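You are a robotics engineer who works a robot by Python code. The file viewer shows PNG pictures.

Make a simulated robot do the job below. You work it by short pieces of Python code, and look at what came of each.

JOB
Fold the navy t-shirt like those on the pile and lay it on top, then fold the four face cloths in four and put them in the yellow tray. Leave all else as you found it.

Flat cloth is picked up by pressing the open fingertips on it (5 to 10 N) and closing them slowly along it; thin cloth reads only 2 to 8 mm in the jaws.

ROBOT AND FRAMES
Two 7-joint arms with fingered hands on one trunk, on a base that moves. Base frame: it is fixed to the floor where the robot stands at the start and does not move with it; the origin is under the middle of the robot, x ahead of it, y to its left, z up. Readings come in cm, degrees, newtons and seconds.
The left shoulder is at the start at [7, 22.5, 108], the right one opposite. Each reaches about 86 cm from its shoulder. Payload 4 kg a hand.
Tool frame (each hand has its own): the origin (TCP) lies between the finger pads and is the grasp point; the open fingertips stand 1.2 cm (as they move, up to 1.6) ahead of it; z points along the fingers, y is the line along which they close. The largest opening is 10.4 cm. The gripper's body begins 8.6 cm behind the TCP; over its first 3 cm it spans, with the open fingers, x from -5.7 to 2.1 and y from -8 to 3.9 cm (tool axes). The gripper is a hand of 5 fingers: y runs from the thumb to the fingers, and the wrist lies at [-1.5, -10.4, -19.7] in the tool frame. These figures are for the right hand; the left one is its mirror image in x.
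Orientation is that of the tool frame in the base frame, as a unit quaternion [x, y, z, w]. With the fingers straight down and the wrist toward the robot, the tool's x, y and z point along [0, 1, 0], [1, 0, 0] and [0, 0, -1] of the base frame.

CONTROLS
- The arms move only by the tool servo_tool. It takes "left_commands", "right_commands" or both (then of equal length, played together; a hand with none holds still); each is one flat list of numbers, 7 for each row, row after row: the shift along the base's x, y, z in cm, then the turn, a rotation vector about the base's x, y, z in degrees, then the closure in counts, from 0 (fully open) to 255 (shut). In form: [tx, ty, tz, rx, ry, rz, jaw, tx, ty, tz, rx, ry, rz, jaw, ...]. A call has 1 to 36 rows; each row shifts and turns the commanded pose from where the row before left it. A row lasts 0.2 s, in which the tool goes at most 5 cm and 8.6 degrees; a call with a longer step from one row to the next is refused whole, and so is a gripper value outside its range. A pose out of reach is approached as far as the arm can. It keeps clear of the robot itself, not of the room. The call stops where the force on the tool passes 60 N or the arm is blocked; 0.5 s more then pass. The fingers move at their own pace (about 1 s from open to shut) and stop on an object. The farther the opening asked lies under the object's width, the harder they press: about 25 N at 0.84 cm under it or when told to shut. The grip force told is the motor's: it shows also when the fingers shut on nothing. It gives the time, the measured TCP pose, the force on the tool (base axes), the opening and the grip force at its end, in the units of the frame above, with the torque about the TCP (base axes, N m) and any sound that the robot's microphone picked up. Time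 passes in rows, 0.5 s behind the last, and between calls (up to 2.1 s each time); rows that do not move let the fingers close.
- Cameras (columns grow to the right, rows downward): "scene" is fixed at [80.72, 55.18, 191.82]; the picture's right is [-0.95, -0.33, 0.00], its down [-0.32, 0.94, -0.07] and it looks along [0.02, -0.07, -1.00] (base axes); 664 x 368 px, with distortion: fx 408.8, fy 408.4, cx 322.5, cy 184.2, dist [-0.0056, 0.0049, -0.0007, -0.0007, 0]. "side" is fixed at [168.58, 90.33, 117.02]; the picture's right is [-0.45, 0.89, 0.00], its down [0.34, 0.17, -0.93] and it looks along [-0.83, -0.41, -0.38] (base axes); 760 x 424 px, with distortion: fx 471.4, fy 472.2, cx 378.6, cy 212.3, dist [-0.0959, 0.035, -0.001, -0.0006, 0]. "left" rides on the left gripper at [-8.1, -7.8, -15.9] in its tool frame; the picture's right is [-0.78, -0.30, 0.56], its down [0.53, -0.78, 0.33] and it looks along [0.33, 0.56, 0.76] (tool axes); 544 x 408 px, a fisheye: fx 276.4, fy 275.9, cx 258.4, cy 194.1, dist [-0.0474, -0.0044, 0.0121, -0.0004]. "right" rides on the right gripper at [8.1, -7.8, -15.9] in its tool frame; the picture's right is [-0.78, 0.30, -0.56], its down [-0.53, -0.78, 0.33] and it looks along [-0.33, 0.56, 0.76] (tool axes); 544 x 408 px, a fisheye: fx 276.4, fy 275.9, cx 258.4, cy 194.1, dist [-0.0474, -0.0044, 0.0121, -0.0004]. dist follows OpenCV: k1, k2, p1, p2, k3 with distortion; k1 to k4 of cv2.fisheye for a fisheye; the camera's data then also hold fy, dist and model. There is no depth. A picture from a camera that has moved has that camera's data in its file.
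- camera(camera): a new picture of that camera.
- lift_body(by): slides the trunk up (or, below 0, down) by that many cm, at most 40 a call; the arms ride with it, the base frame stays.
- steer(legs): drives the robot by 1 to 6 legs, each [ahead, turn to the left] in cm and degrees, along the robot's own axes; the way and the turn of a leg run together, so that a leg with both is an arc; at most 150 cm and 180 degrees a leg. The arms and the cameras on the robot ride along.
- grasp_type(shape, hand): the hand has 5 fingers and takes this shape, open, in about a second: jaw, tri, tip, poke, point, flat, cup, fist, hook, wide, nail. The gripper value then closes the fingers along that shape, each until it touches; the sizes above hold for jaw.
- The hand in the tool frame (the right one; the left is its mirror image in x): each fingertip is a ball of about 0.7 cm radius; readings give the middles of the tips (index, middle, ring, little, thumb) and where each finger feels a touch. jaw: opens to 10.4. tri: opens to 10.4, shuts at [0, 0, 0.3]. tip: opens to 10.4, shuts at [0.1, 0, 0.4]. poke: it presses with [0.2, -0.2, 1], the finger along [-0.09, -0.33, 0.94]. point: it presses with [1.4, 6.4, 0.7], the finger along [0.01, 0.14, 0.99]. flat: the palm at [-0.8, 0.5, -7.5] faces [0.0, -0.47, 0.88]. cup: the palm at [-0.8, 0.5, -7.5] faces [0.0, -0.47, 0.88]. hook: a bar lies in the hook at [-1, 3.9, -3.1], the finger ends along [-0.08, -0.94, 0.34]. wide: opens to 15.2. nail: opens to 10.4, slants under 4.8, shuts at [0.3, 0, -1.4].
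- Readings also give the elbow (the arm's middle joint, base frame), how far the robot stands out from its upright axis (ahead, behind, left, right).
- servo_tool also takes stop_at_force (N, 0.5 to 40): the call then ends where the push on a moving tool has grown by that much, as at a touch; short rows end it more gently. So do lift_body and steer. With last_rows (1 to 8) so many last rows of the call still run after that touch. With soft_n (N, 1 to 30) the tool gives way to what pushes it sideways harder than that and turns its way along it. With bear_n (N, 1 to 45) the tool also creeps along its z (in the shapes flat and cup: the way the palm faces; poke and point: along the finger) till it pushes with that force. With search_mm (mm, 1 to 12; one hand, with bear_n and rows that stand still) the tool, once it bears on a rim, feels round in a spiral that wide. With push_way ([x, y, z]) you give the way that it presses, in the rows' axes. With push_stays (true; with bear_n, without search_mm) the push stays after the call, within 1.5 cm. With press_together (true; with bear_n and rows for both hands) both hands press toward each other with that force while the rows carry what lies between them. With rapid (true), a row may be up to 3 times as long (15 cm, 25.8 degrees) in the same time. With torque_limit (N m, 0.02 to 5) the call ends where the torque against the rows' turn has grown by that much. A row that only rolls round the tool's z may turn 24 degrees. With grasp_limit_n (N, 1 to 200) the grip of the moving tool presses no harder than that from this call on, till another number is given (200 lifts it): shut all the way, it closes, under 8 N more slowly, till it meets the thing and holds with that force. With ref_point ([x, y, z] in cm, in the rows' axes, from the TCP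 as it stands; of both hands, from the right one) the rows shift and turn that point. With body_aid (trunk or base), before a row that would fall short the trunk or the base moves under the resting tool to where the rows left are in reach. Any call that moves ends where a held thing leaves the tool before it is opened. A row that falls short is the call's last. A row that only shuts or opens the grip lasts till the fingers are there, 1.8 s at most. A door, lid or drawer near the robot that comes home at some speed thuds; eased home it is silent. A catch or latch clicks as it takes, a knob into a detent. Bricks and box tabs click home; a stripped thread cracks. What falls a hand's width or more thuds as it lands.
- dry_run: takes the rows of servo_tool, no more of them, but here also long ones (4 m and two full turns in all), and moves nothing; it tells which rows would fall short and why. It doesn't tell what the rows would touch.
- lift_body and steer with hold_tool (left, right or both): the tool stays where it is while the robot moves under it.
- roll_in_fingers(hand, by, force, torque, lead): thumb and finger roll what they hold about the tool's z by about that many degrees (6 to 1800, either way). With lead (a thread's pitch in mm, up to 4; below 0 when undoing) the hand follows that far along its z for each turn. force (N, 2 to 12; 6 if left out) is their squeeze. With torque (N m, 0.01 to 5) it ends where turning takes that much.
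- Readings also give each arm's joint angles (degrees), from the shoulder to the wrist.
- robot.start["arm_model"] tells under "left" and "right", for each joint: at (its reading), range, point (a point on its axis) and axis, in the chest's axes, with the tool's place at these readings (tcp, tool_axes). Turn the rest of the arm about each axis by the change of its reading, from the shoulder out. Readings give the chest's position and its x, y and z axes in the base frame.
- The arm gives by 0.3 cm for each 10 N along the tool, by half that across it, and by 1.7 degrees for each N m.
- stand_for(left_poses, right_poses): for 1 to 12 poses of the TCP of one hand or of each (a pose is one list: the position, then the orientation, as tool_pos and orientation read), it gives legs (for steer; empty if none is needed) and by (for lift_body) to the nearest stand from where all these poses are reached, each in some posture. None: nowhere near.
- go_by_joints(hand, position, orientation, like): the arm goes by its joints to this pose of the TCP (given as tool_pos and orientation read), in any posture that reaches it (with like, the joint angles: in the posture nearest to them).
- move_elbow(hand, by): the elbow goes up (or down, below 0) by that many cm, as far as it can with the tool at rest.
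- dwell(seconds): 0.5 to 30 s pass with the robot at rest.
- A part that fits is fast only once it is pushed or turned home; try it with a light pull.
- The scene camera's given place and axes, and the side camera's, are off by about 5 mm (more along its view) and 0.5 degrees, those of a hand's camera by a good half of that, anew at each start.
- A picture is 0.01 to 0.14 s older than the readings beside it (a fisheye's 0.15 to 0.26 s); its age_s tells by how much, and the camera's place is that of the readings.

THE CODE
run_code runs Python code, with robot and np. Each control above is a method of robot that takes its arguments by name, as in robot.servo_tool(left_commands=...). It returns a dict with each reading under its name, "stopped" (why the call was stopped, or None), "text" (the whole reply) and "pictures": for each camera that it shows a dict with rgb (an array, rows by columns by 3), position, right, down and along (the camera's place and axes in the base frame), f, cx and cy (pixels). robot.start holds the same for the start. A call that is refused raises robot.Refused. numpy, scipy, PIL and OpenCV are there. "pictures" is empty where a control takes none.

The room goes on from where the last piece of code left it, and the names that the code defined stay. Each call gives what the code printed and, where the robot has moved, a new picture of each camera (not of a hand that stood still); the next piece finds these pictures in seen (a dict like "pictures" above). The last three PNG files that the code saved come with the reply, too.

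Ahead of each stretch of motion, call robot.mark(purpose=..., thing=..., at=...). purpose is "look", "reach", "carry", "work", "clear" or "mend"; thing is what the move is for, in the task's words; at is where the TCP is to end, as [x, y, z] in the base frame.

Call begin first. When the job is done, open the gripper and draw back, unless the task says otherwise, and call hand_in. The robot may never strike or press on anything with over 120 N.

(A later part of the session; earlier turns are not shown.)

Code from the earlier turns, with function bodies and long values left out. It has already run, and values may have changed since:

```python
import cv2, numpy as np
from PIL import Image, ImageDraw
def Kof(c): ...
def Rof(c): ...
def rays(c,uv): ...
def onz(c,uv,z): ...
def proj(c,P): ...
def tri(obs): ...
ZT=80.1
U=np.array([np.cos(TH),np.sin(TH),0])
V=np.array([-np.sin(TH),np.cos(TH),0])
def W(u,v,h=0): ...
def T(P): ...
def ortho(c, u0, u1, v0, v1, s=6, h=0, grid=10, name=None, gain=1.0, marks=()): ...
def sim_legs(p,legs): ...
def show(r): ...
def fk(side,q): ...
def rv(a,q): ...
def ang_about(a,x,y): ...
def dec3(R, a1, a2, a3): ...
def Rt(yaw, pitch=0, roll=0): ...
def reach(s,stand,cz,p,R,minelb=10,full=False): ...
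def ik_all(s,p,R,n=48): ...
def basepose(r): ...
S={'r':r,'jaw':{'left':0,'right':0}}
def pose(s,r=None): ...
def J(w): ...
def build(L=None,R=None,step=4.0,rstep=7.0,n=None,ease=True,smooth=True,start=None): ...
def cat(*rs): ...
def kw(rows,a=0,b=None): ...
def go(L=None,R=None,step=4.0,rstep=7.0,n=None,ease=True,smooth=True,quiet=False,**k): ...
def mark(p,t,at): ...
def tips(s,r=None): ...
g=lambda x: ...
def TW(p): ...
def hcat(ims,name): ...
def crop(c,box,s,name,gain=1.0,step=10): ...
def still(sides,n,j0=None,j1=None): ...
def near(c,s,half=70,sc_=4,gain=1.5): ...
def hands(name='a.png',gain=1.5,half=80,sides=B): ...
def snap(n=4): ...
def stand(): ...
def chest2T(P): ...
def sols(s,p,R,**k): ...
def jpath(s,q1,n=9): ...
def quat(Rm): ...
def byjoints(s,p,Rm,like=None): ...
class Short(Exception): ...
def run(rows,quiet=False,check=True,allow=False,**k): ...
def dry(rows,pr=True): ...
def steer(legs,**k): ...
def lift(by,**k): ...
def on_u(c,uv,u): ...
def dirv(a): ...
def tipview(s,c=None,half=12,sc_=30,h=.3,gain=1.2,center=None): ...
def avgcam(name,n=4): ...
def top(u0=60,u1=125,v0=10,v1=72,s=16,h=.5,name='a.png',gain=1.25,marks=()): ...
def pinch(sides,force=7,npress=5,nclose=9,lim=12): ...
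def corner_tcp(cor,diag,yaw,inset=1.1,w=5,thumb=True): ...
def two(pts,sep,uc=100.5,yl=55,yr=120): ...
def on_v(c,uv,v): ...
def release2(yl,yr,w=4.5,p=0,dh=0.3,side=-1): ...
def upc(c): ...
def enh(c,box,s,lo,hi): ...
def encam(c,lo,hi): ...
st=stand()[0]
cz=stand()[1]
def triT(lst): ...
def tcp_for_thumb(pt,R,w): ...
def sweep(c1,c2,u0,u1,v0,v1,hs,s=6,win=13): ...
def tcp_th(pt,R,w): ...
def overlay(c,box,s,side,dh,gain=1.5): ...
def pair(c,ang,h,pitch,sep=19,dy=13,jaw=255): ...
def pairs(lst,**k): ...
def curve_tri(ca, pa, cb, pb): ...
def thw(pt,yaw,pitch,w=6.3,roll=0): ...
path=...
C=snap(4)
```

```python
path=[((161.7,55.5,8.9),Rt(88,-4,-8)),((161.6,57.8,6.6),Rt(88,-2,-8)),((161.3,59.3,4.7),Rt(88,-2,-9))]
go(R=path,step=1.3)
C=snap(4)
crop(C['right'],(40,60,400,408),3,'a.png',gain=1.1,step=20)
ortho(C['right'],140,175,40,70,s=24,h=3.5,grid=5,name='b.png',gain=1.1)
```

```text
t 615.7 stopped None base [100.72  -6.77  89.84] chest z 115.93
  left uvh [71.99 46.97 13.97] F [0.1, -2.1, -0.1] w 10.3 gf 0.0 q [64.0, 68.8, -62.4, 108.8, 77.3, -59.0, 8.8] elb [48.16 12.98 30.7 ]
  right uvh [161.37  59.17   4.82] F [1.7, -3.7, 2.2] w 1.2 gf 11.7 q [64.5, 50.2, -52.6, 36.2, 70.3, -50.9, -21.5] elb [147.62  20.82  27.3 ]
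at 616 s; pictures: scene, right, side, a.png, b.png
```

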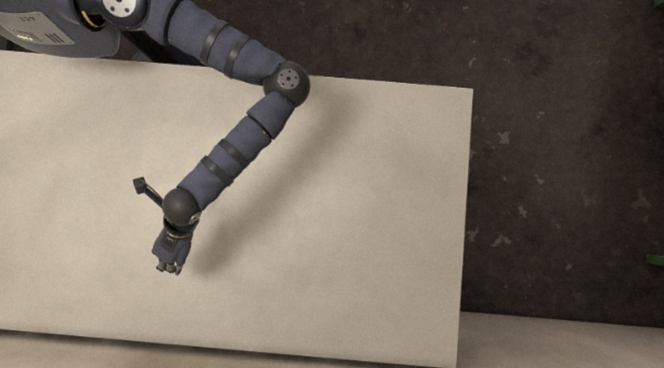

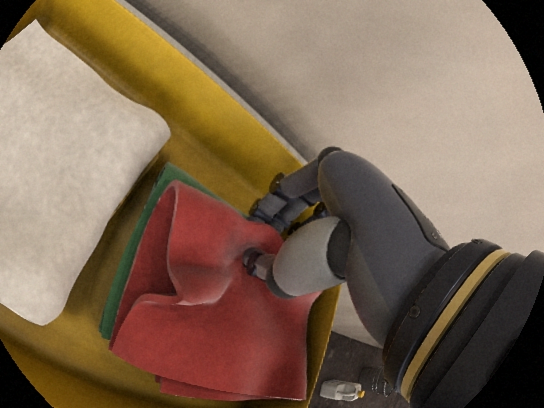

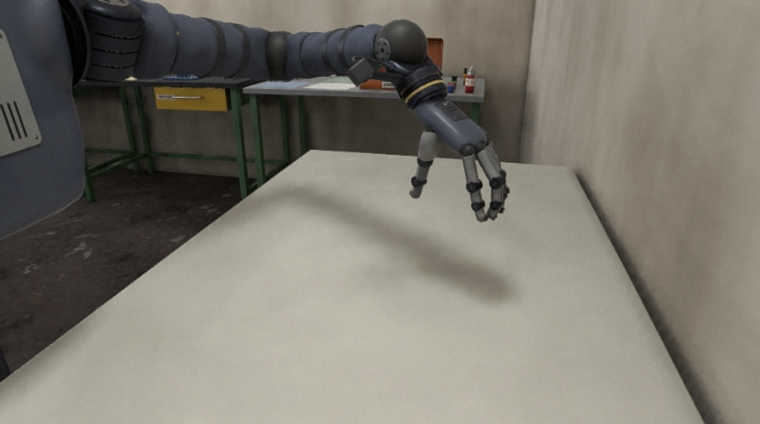

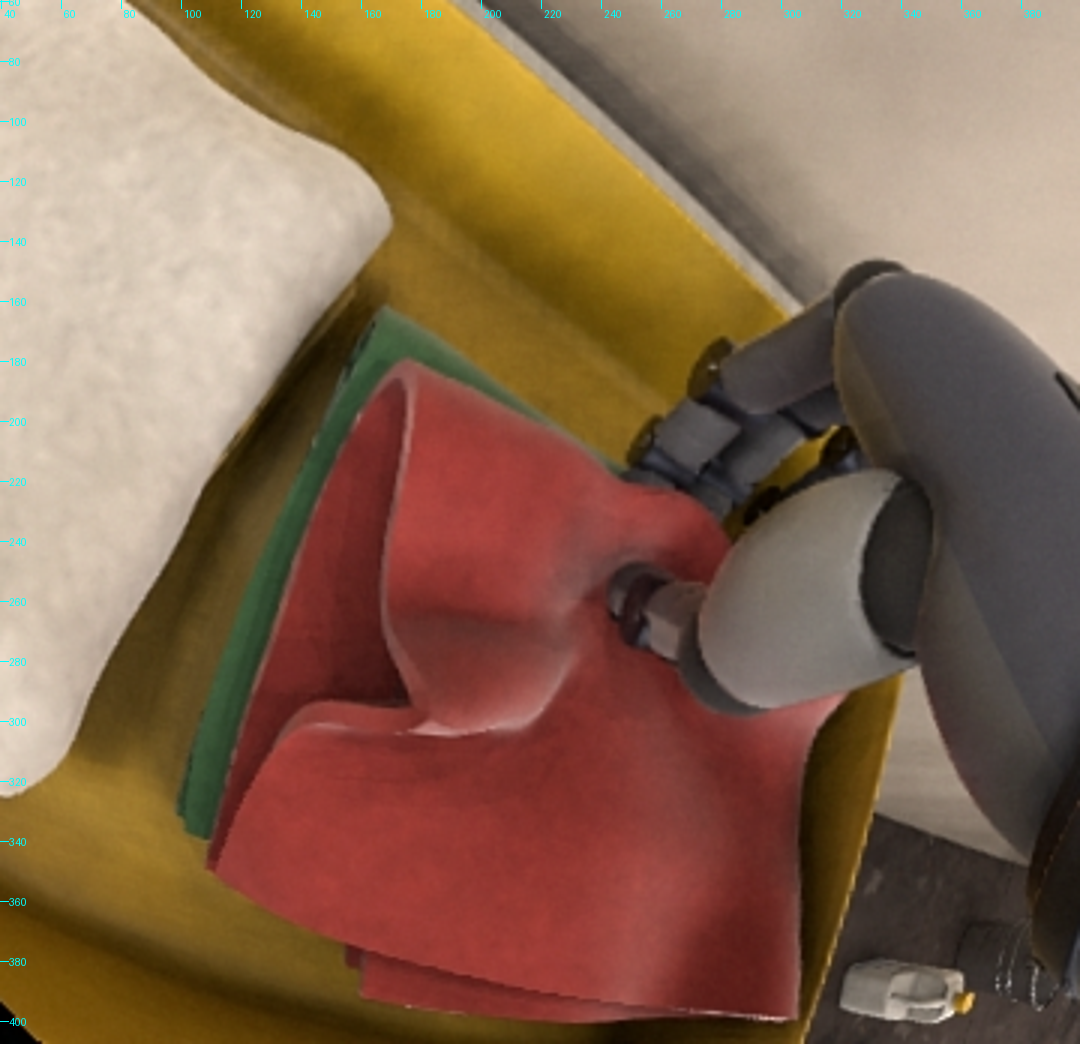

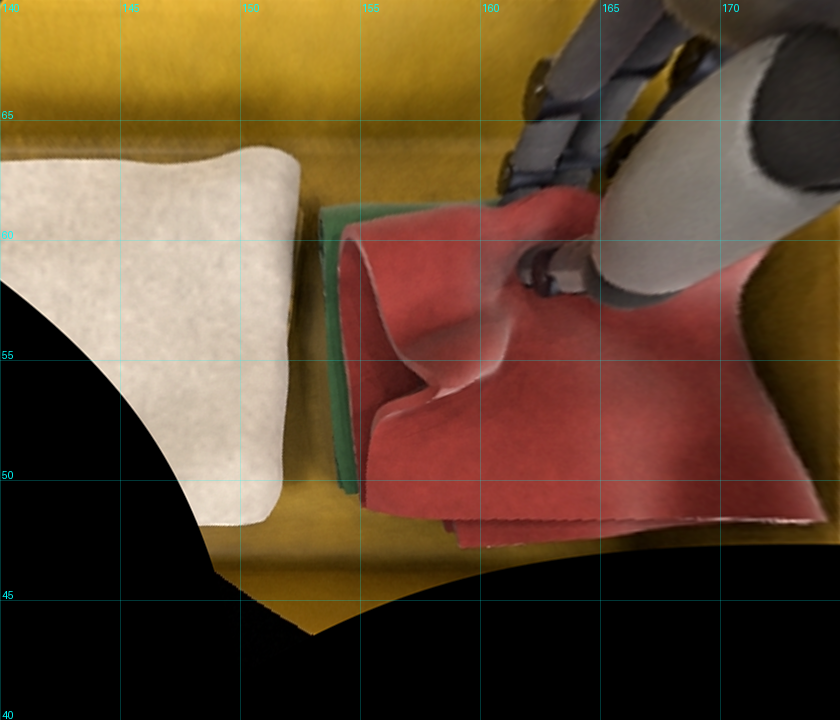

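```python
mark('clear','red face cloth',(161.2,58.5,9))
go(R=[((160.9,59.6,4.6),Rt(88,-2,-9),255),((160.9,60.6,4.9),Rt(88,2,-9),J(3.8))],n=7,ease=False,quiet=True)
C=snap(3)
crop(C['right'],(40,60,400,408),3,'a.png',gain=1.1,step=20)
ortho(C['right'],140,175,40,70,s=24,h=3.5,grid=5,name='b.png',gain=1.1)
print(tips('right'))
```

```text
[[160.41  63.27   4.28]
 [162.09  63.31   4.65]
 [163.55  63.43   5.28]
 [164.88  63.32   6.7 ]
 [160.56  57.49   4.46]]
at 618 s; pictures: scene, right, side, a.png, b.png
```

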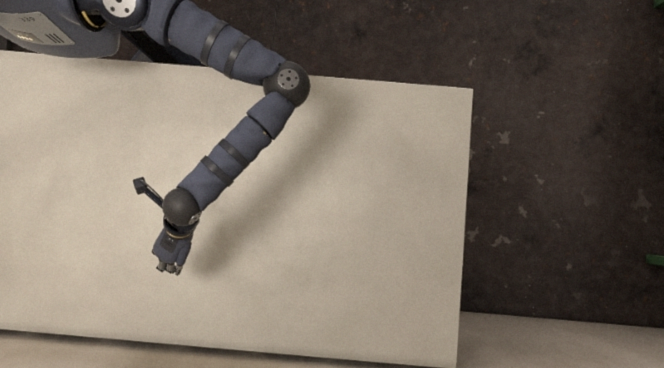

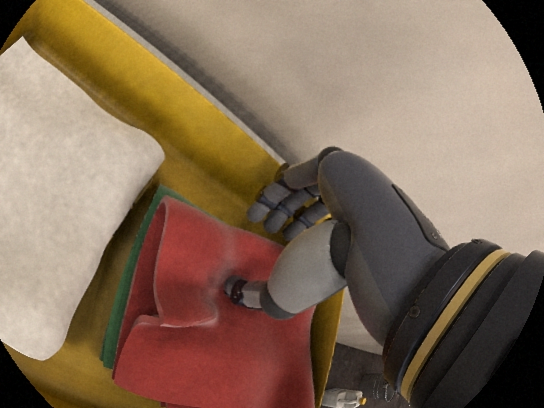

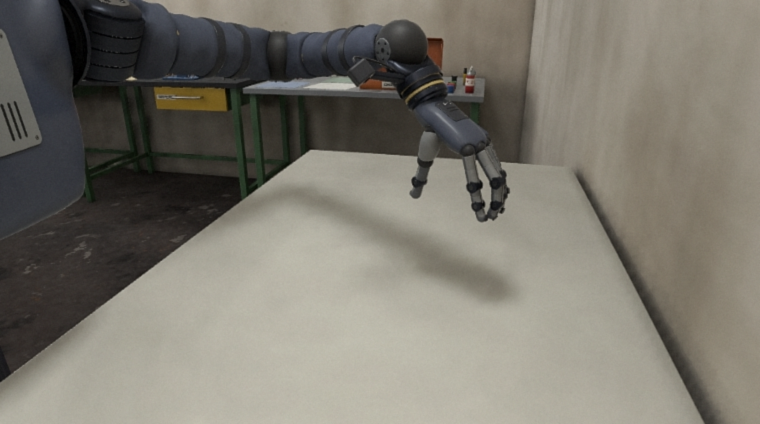

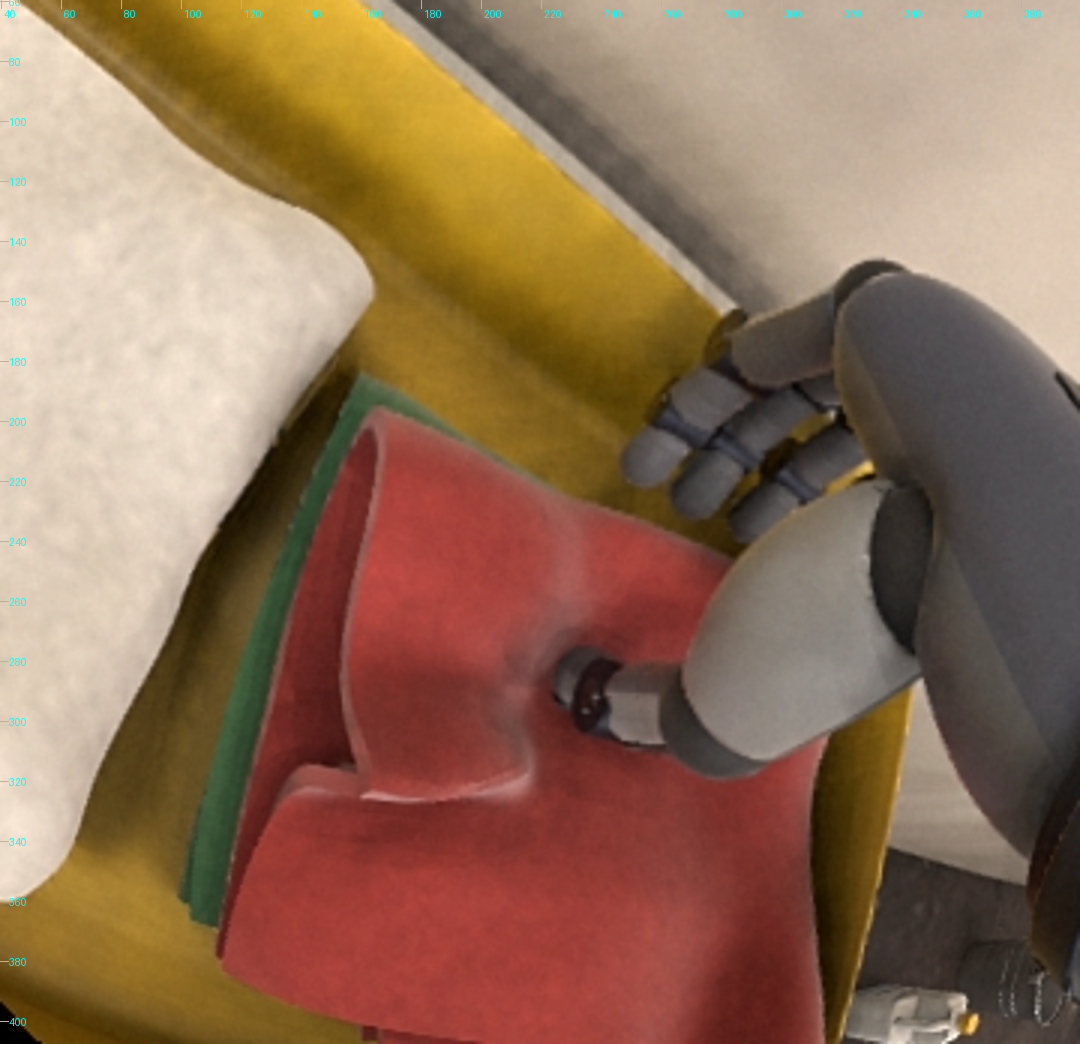

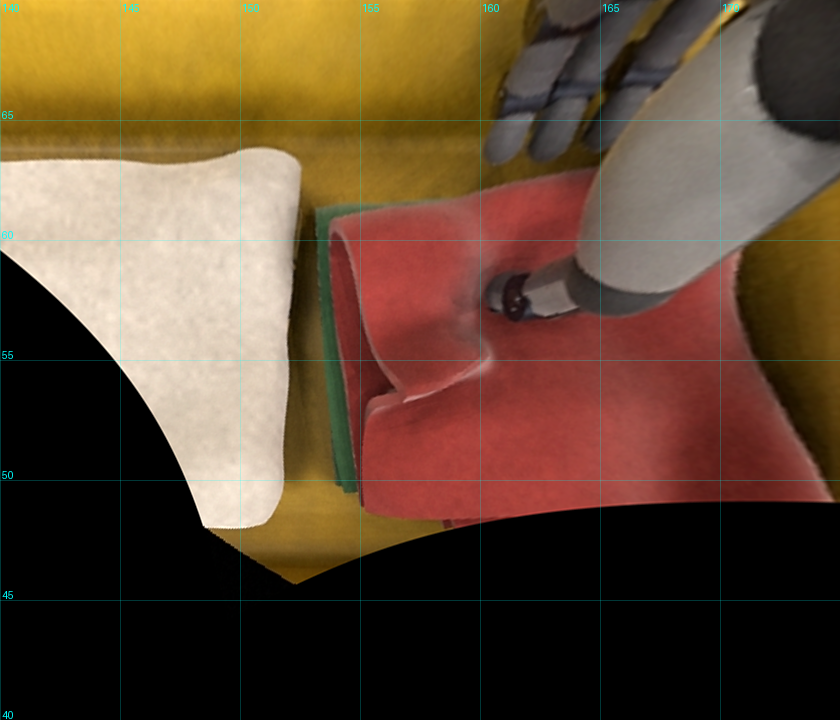

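```python
go(R=[((160.9,60.3,7.8),Rt(88,2,-9),J(4)),((160.8,56.5,11.5),Rt(88,0,-8),J(4.6))],step=1.8)
C0=C; C=snap(5)
crop(C['right'],(60,100,380,408),3,'a.png',gain=1.15,step=20)
ortho(C['right'],140,175,40,70,s=24,h=3.5,grid=5,name='b.png',gain=1.1)
```

```text
t 619.8 stopped None base [100.73  -6.73  89.85] chest z 115.82
  left uvh [72.   46.99 13.96] F [-0.5, 0.0, 0.2] w 10.3 gf 0.0 q [64.1, 68.8, -62.3, 108.8, 77.4, -59.2, 8.8] elb [48.16 12.98 30.6 ]
  right uvh [160.79  56.42  11.51] F [1.3, -2.8, 0.2] w 4.56 gf 0.1 q [64.4, 62.2, -54.0, 56.6, 70.9, -56.2, -10.1] elb [151.7   15.77  29.5 ]
Traceback (most recent call last):
  File "code208", line 4, in <module>
    ortho(C['right'],140,175,40,70,s=24,h=3.5,grid=5,name='b.png',gain=1.1)
    ~~~~~^^^^^^^^^^^^^^^^^^^^^^^^^^^^^^^^^^^^^^^^^^^^^^^^^^^^^^^^^^^^^^^^^^
  File "code3", line 15, in ortho
    P=W(0,0,h)+uu[...,None]*U+vv[...,None]*V
      ~^^^^^^^
  File "code3", line 7, in W
    def W(u,v,h=0): return np.array([C0[0],C0[1],ZT])+u*U+v*V+h*Z
                                     ~~^^^
KeyError: 0
at 620 s; pictures: scene, right, side, a.png
```

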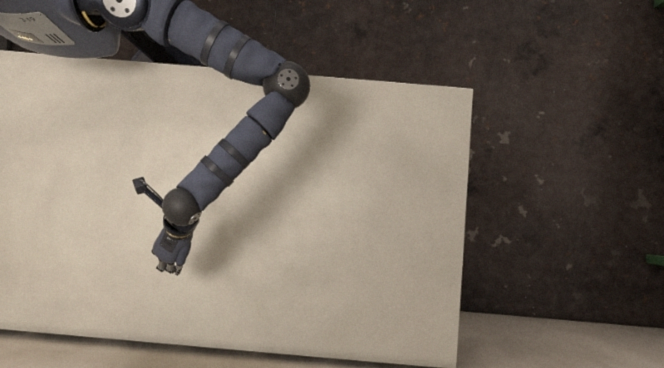

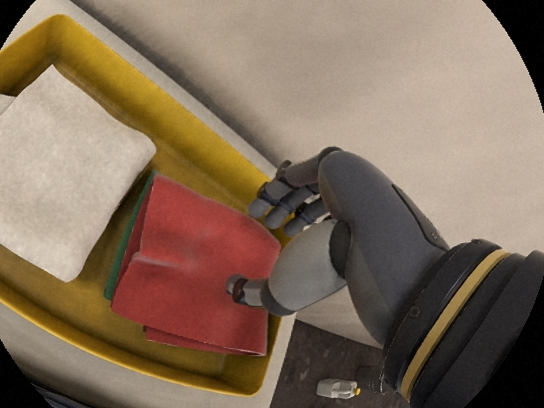

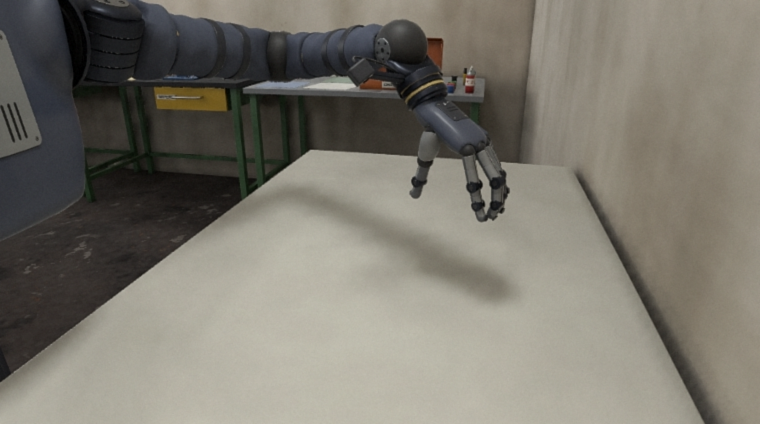

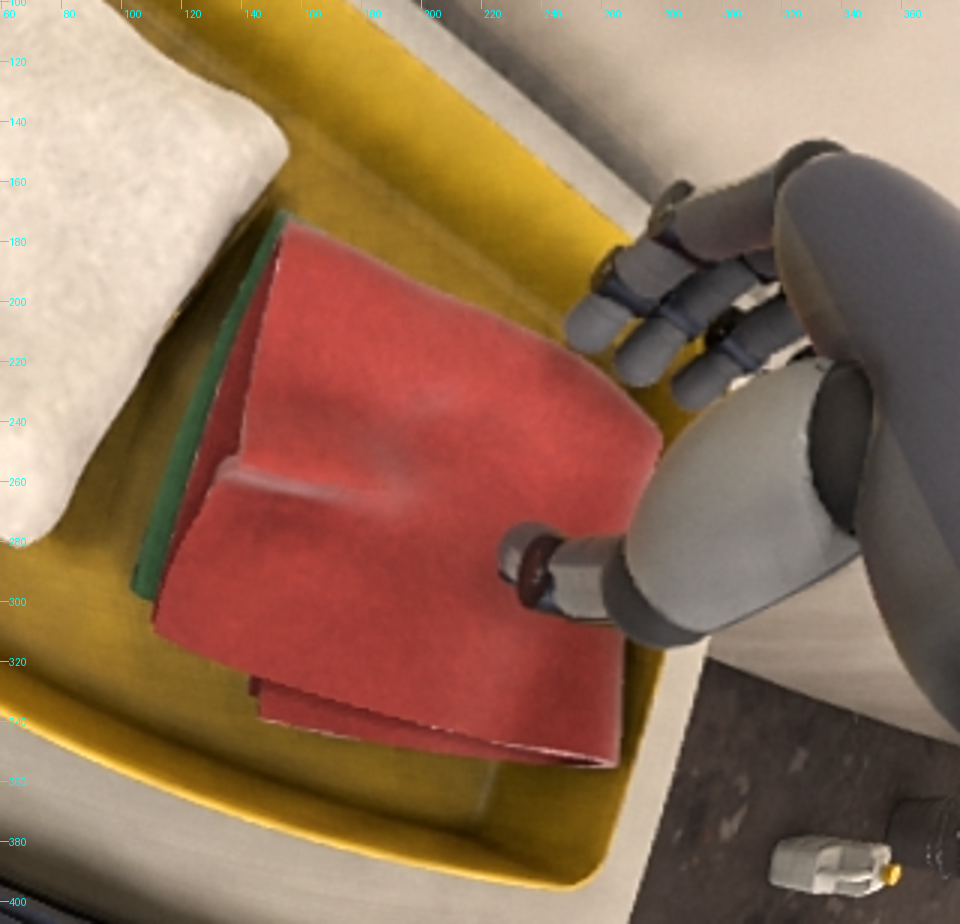

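```python
Cprev=C0
r=S['r']
o1=np.array(r['right_tool_pos'])-160.79*U-56.42*V; o2=np.array(r['left_tool_pos'])-72.00*U-46.99*V
print(o1,o2)
C0=((o1+o2)/2)[:2]
print(C0,pose('right')[0],pose('left')[0])
ortho(C['right'],140,175,40,70,s=24,h=3.5,grid=5,name='b.png',gain=1.1)
for nm,a,b in [('T1 corner',(111,311),(114,382)),('T2 corner',(146,338),None),('pleat',(137,254),(161,324)),('far left',(155,175),(165,198))]:
    print(nm,triT([(C['right'],a),(Cprev['right'],b)]) if b else [T(onz(C['right'],[a],ZT+h))[0].round(1) for h in (2,3)])
print('right corner',[T(onz(C['right'],[(265,354)],ZT+h))[0].round(1) for h in (3,4,5,6,7)])
```

```text
[52.8   9.2  91.61] [52.8   9.2  94.06]
[52.8  9.2] [160.79  56.42  11.51] [72.   46.99 13.96]
T1 corner (array([155.87,  48.17,   1.5 ]), [0.07, 0.07])
T2 corner [array([159.6,  47.2,   2. ]), array([159.2,  47.2,   3. ])]
pleat (array([154.62,  52.95,   7.96]), [0.32, 0.32])
far left (array([153.1 ,  59.07,   6.73]), [0.05, 0.05])
right corner [array([173.2,  49.5,   3. ]), array([172.2,  49.5,   4. ]), array([171.2,  49.5,   5. ]), array([170.1,  49.4,   6. ]), array([169.1,  49.4,   7. ])]
at 620 s; pictures: b.png
```

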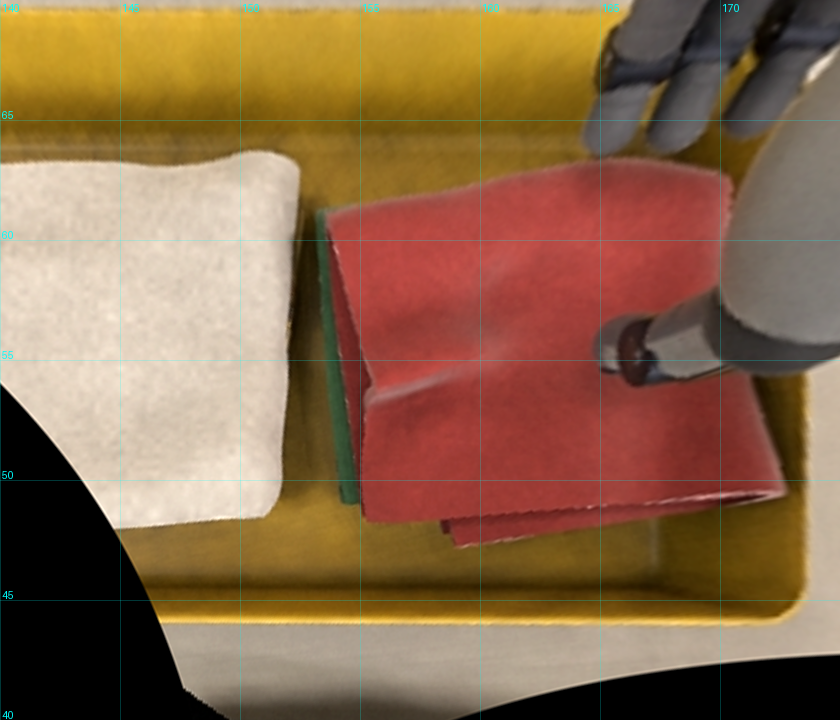

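```python
mark('work','red face cloth',(159.3,53.0,4.4))
go(R=[((161.6,53.8,8),Rt(88,0,-7),J(4.6)),((161.9,53.1,5.0),Rt(88,0,-6),J(4.6))],step=1.8,quiet=True)
r=run(still(['right'],5,J(4.6),J(4.6)),bear_n=2.5)
print(tips('right'))
C=snap(3); crop(C['right'],(60,100,380,408),3,'a.png',gain=1.15,step=20)
```

```text
t 622.8 stopped None base [100.72  -6.73  89.85] chest z 115.82
  left uvh [71.99 46.99 13.95] F [-0.9, -1.2, 0.8] w 10.3 gf 0.1 q [64.1, 68.8, -62.3, 108.9, 77.4, -59.2, 8.8] elb [48.16 12.98 30.6 ]
  right uvh [161.89  53.13   4.91] F [2.0, -0.2, 1.6] w 4.68 gf 0.1 q [53.4, 65.6, -52.5, 58.0, 77.8, -48.0, -12.5] elb [152.64  12.95  27.7 ]
[[161.47  56.21   4.44]
 [163.21  56.07   4.65]
 [164.77  56.01   5.19]
 [166.21  56.12   6.53]
 [161.85  50.03   4.61]]
at 623 s; pictures: scene, right, side, a.png
```

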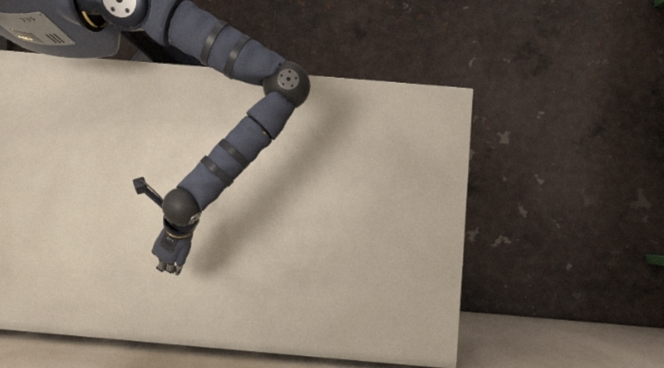

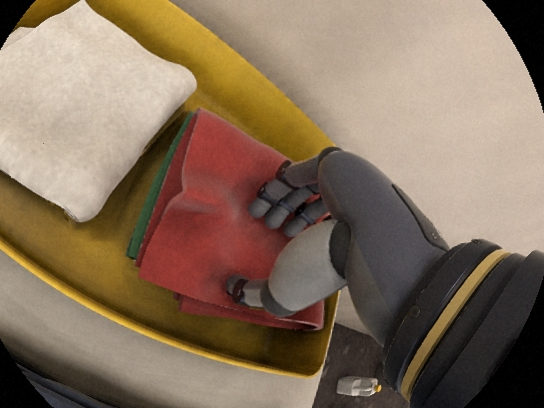

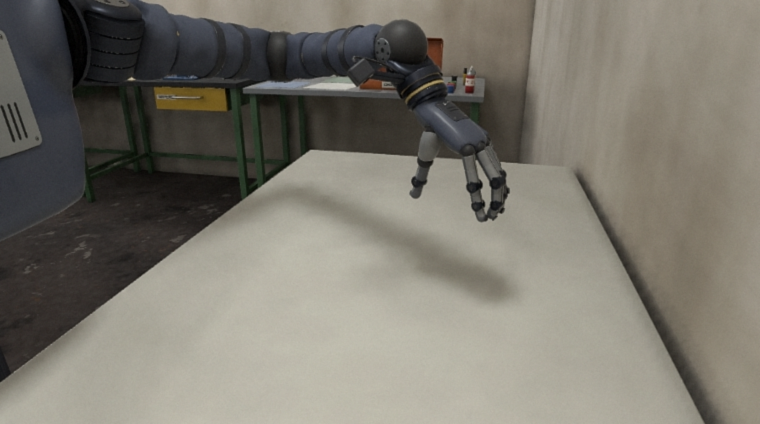

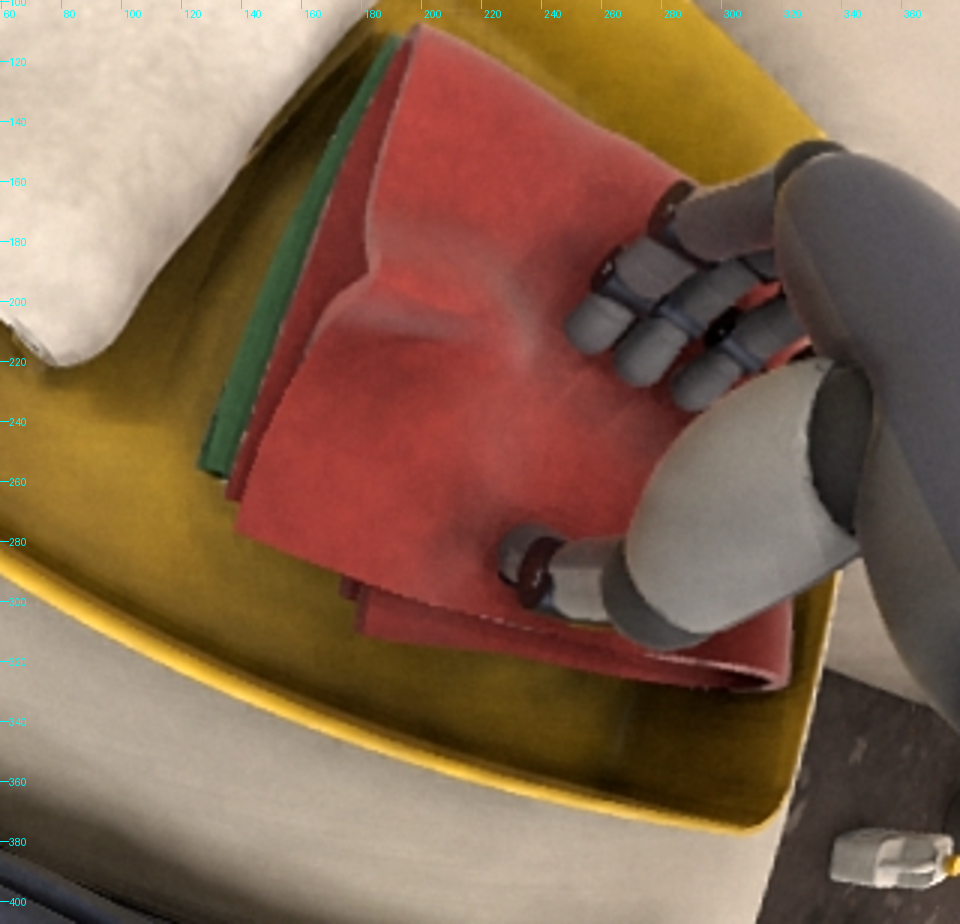

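```python
go(R=[((161.8,53.1,4.45),Rt(88,0,-6),J(4.7)),((159.55,53.1,4.35),Rt(88,0,-6),J(5.3))],n=9,ease=False)
print(tips('right'))
C=snap(3); crop(C['right'],(60,100,380,408),3,'a.png',gain=1.15,step=20)
ortho(C['right'],140,175,40,70,s=24,h=3.5,grid=5,name='b.png',gain=1.1)
```

```text
t 625.2 stopped None base [100.73  -6.76  89.85] chest z 115.82
  left uvh [72.   46.98 13.97] F [-0.6, -1.4, -1.3] w 10.3 gf 0.0 q [64.1, 68.8, -62.3, 108.9, 77.4, -59.2, 8.8] elb [48.16 12.98 30.6 ]
  right uvh [159.83  53.     4.42] F [4.7, -1.7, 3.1] w 5.42 gf 8.1 q [51.7, 66.6, -53.1, 63.3, 74.9, -47.2, -6.9] elb [152.91  12.37  27.6 ]
[[159.39  56.37   3.88]
 [161.04  56.5    4.13]
 [162.65  55.96   4.7 ]
 [164.1   56.1    6.03]
 [159.77  49.5    4.11]]
at 626 s; pictures: scene, right, side, a.png, b.png
```

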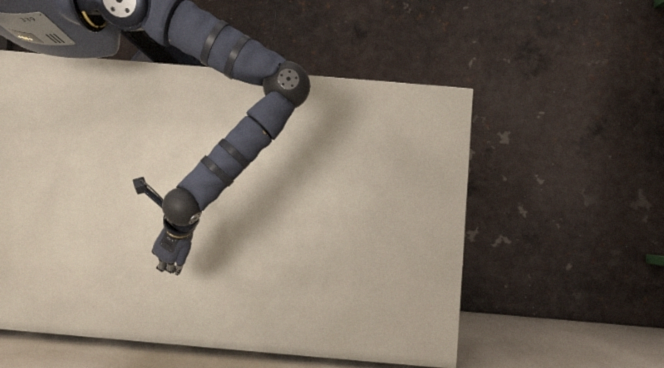

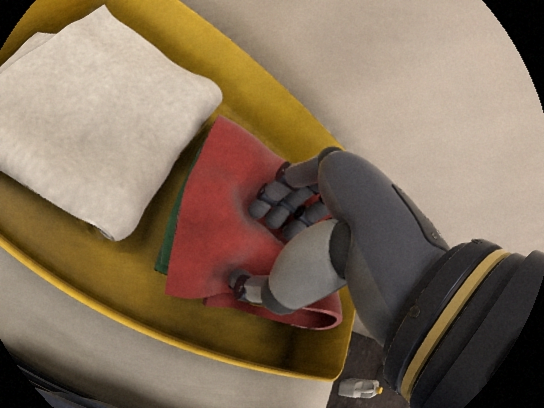

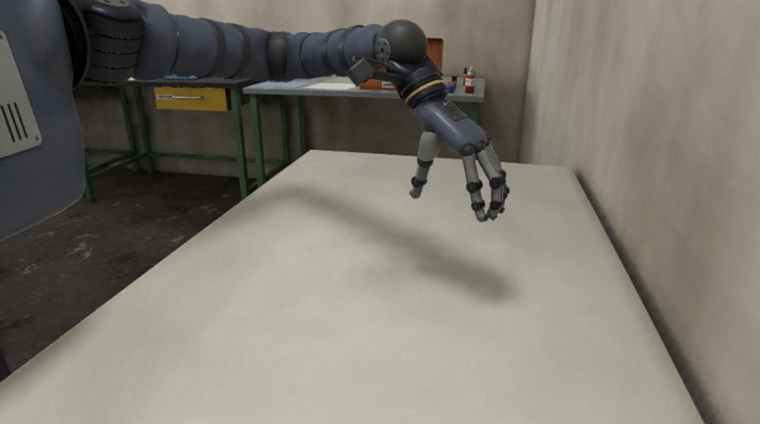

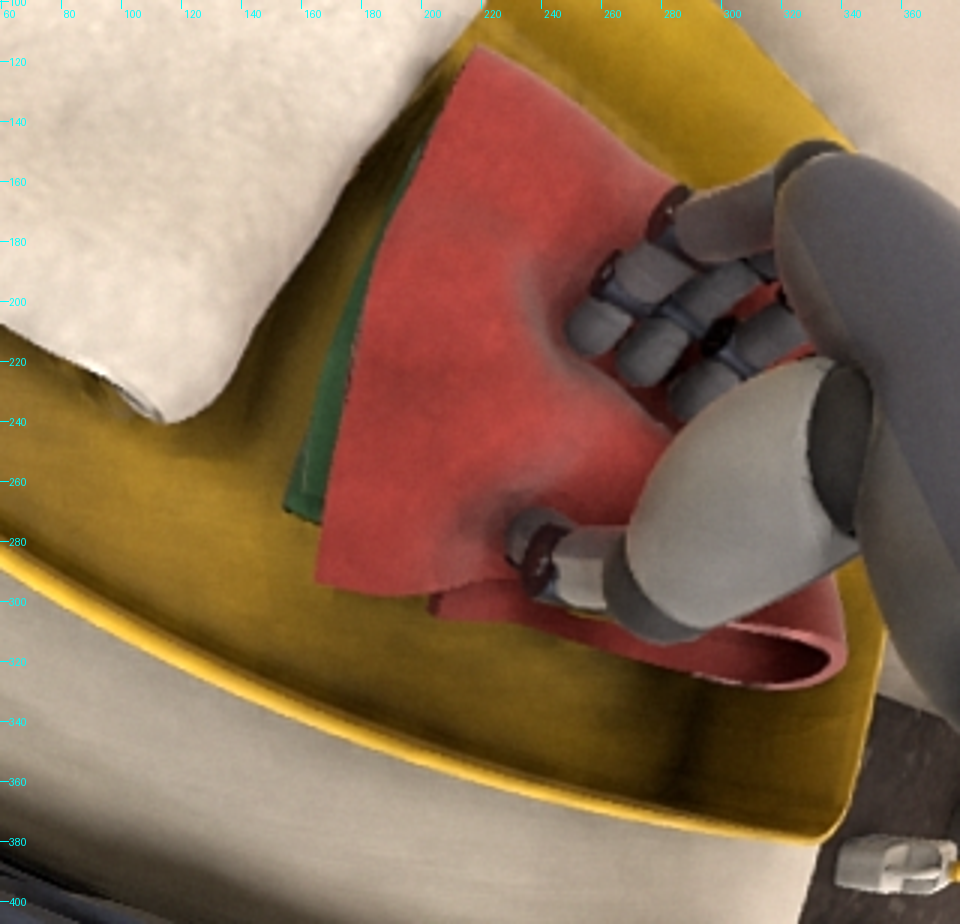

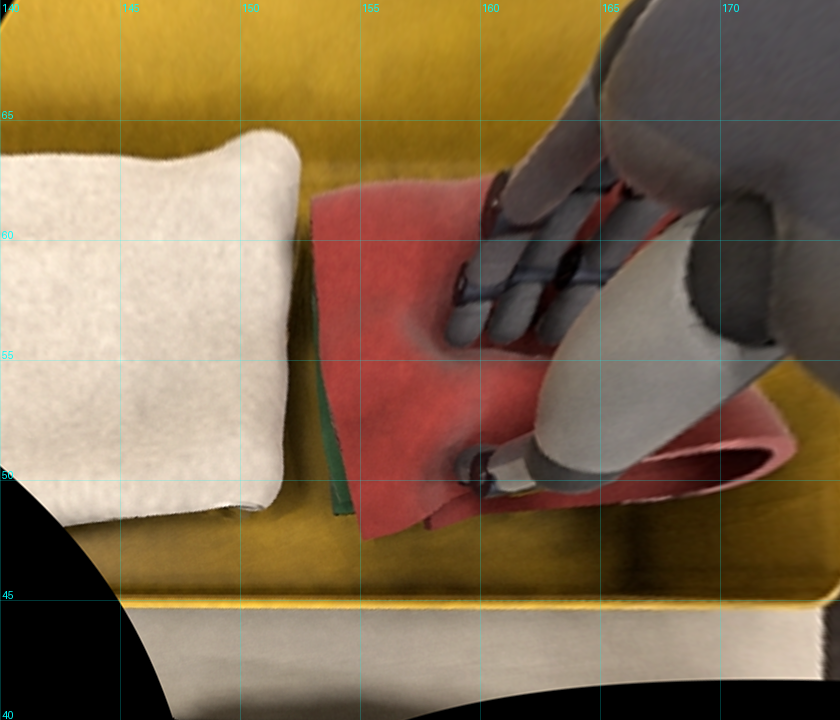

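```python
mark('clear','red face cloth',(159.5,54,14))
go(R=[((159.7,53.0,7),Rt(88,0,-6),J(5.4)),((159.5,54.5,14),Rt(90,0,-6),J(7.5))],step=2.2)
Cprev=C; C=snap(5); crop(C['right'],(40,100,360,408),3,'a.png',gain=1.15,step=20)
ortho(C['right'],132,175,40,70,s=24,h=4,grid=5,name='b.png',gain=1.1)
```

```text
t 627.5 stopped None base [100.72  -6.71  89.85] chest z 115.82
  left uvh [71.99 47.01 13.95] F [-2.2, -0.4, 0.3] w 10.3 gf 0.1 q [64.1, 68.8, -62.3, 108.9, 77.4, -59.2, 8.8] elb [48.16 12.98 30.6 ]
  right uvh [159.22  54.57  13.85] F [0.9, -1.5, -0.9] w 7.44 gf 0.0 q [62.2, 66.0, -49.8, 63.8, 73.3, -60.4, -9.3] elb [152.76  13.85  30.  ]
at 628 s; pictures: scene, right, side, a.png, b.png
```

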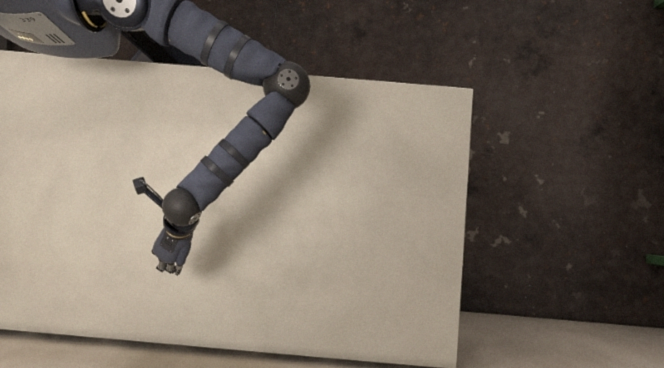

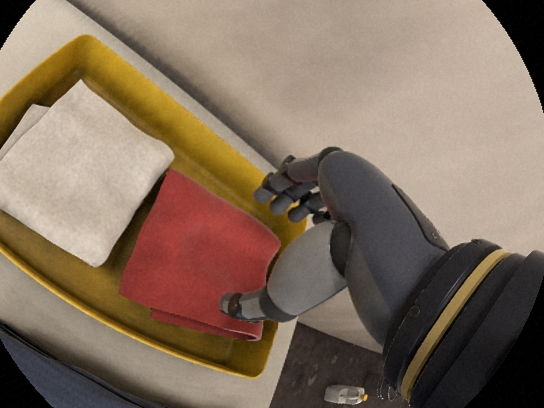

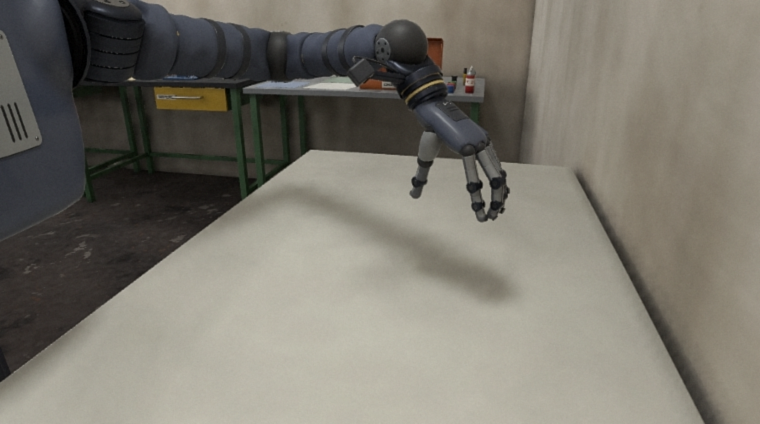

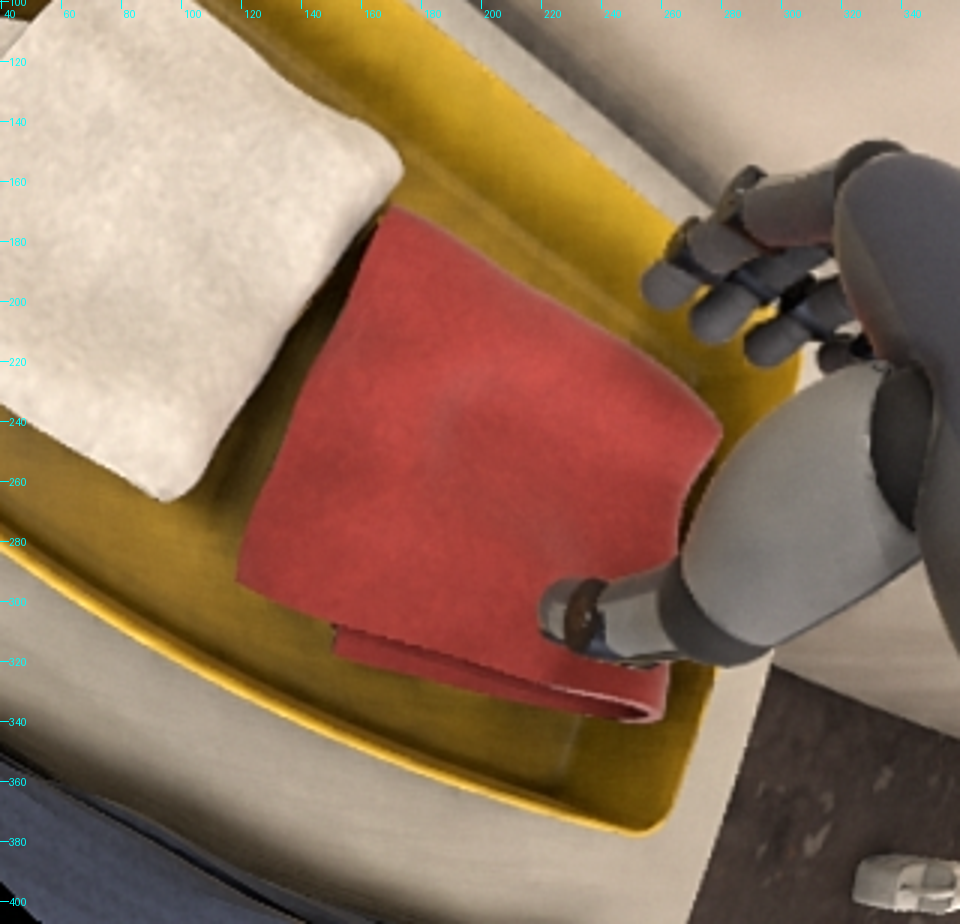

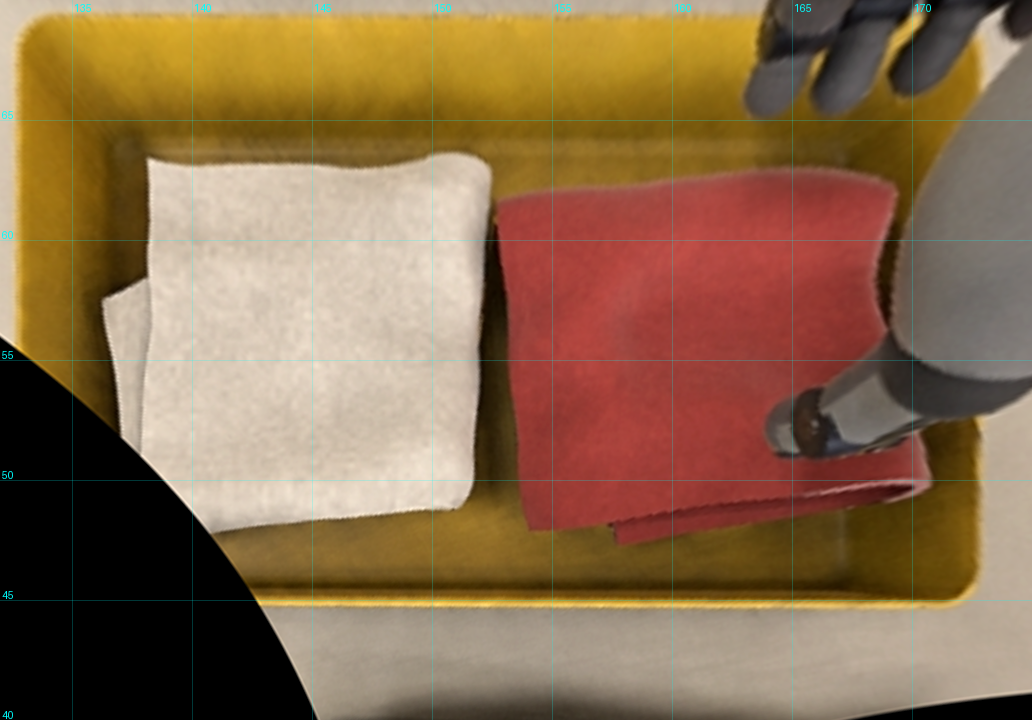

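```python
mark('clear','red face cloth',(143,48,22))
print(reach('right',st,cz,(143,48,22),Rt(90,0,0)))
go(R=[((153,52,19.5),Rt(90,0,-4),J(9)),((143,48,22),Rt(90,0,0),0)],step=3.5)
Cprev=C; C=snap(6)
Image.fromarray(C['right']['rgb']).resize((1632,1224),Image.BICUBIC).save('a.png')
ortho(C['right'],128,180,5,72,s=16,h=4,grid=5,name='b.png',gain=1.1)
```

```text
42
t 629.6 stopped None base [100.72  -6.71  89.85] chest z 115.71
  left uvh [72.   47.01 13.95] F [-0.8, -1.3, 0.1] w 10.3 gf 0.0 q [64.3, 68.8, -62.3, 108.9, 77.4, -59.4, 8.8] elb [48.16 12.98 30.6 ]
  right uvh [143.01  47.99  22.01] F [3.4, -1.9, 0.7] w 9.74 gf 0.0 q [65.2, 75.1, -49.4, 102.0, 72.3, -73.5, 24.0] elb [154.72   9.74  32.6 ]
at 636 s; pictures: scene, right, side, a.png, b.png
```

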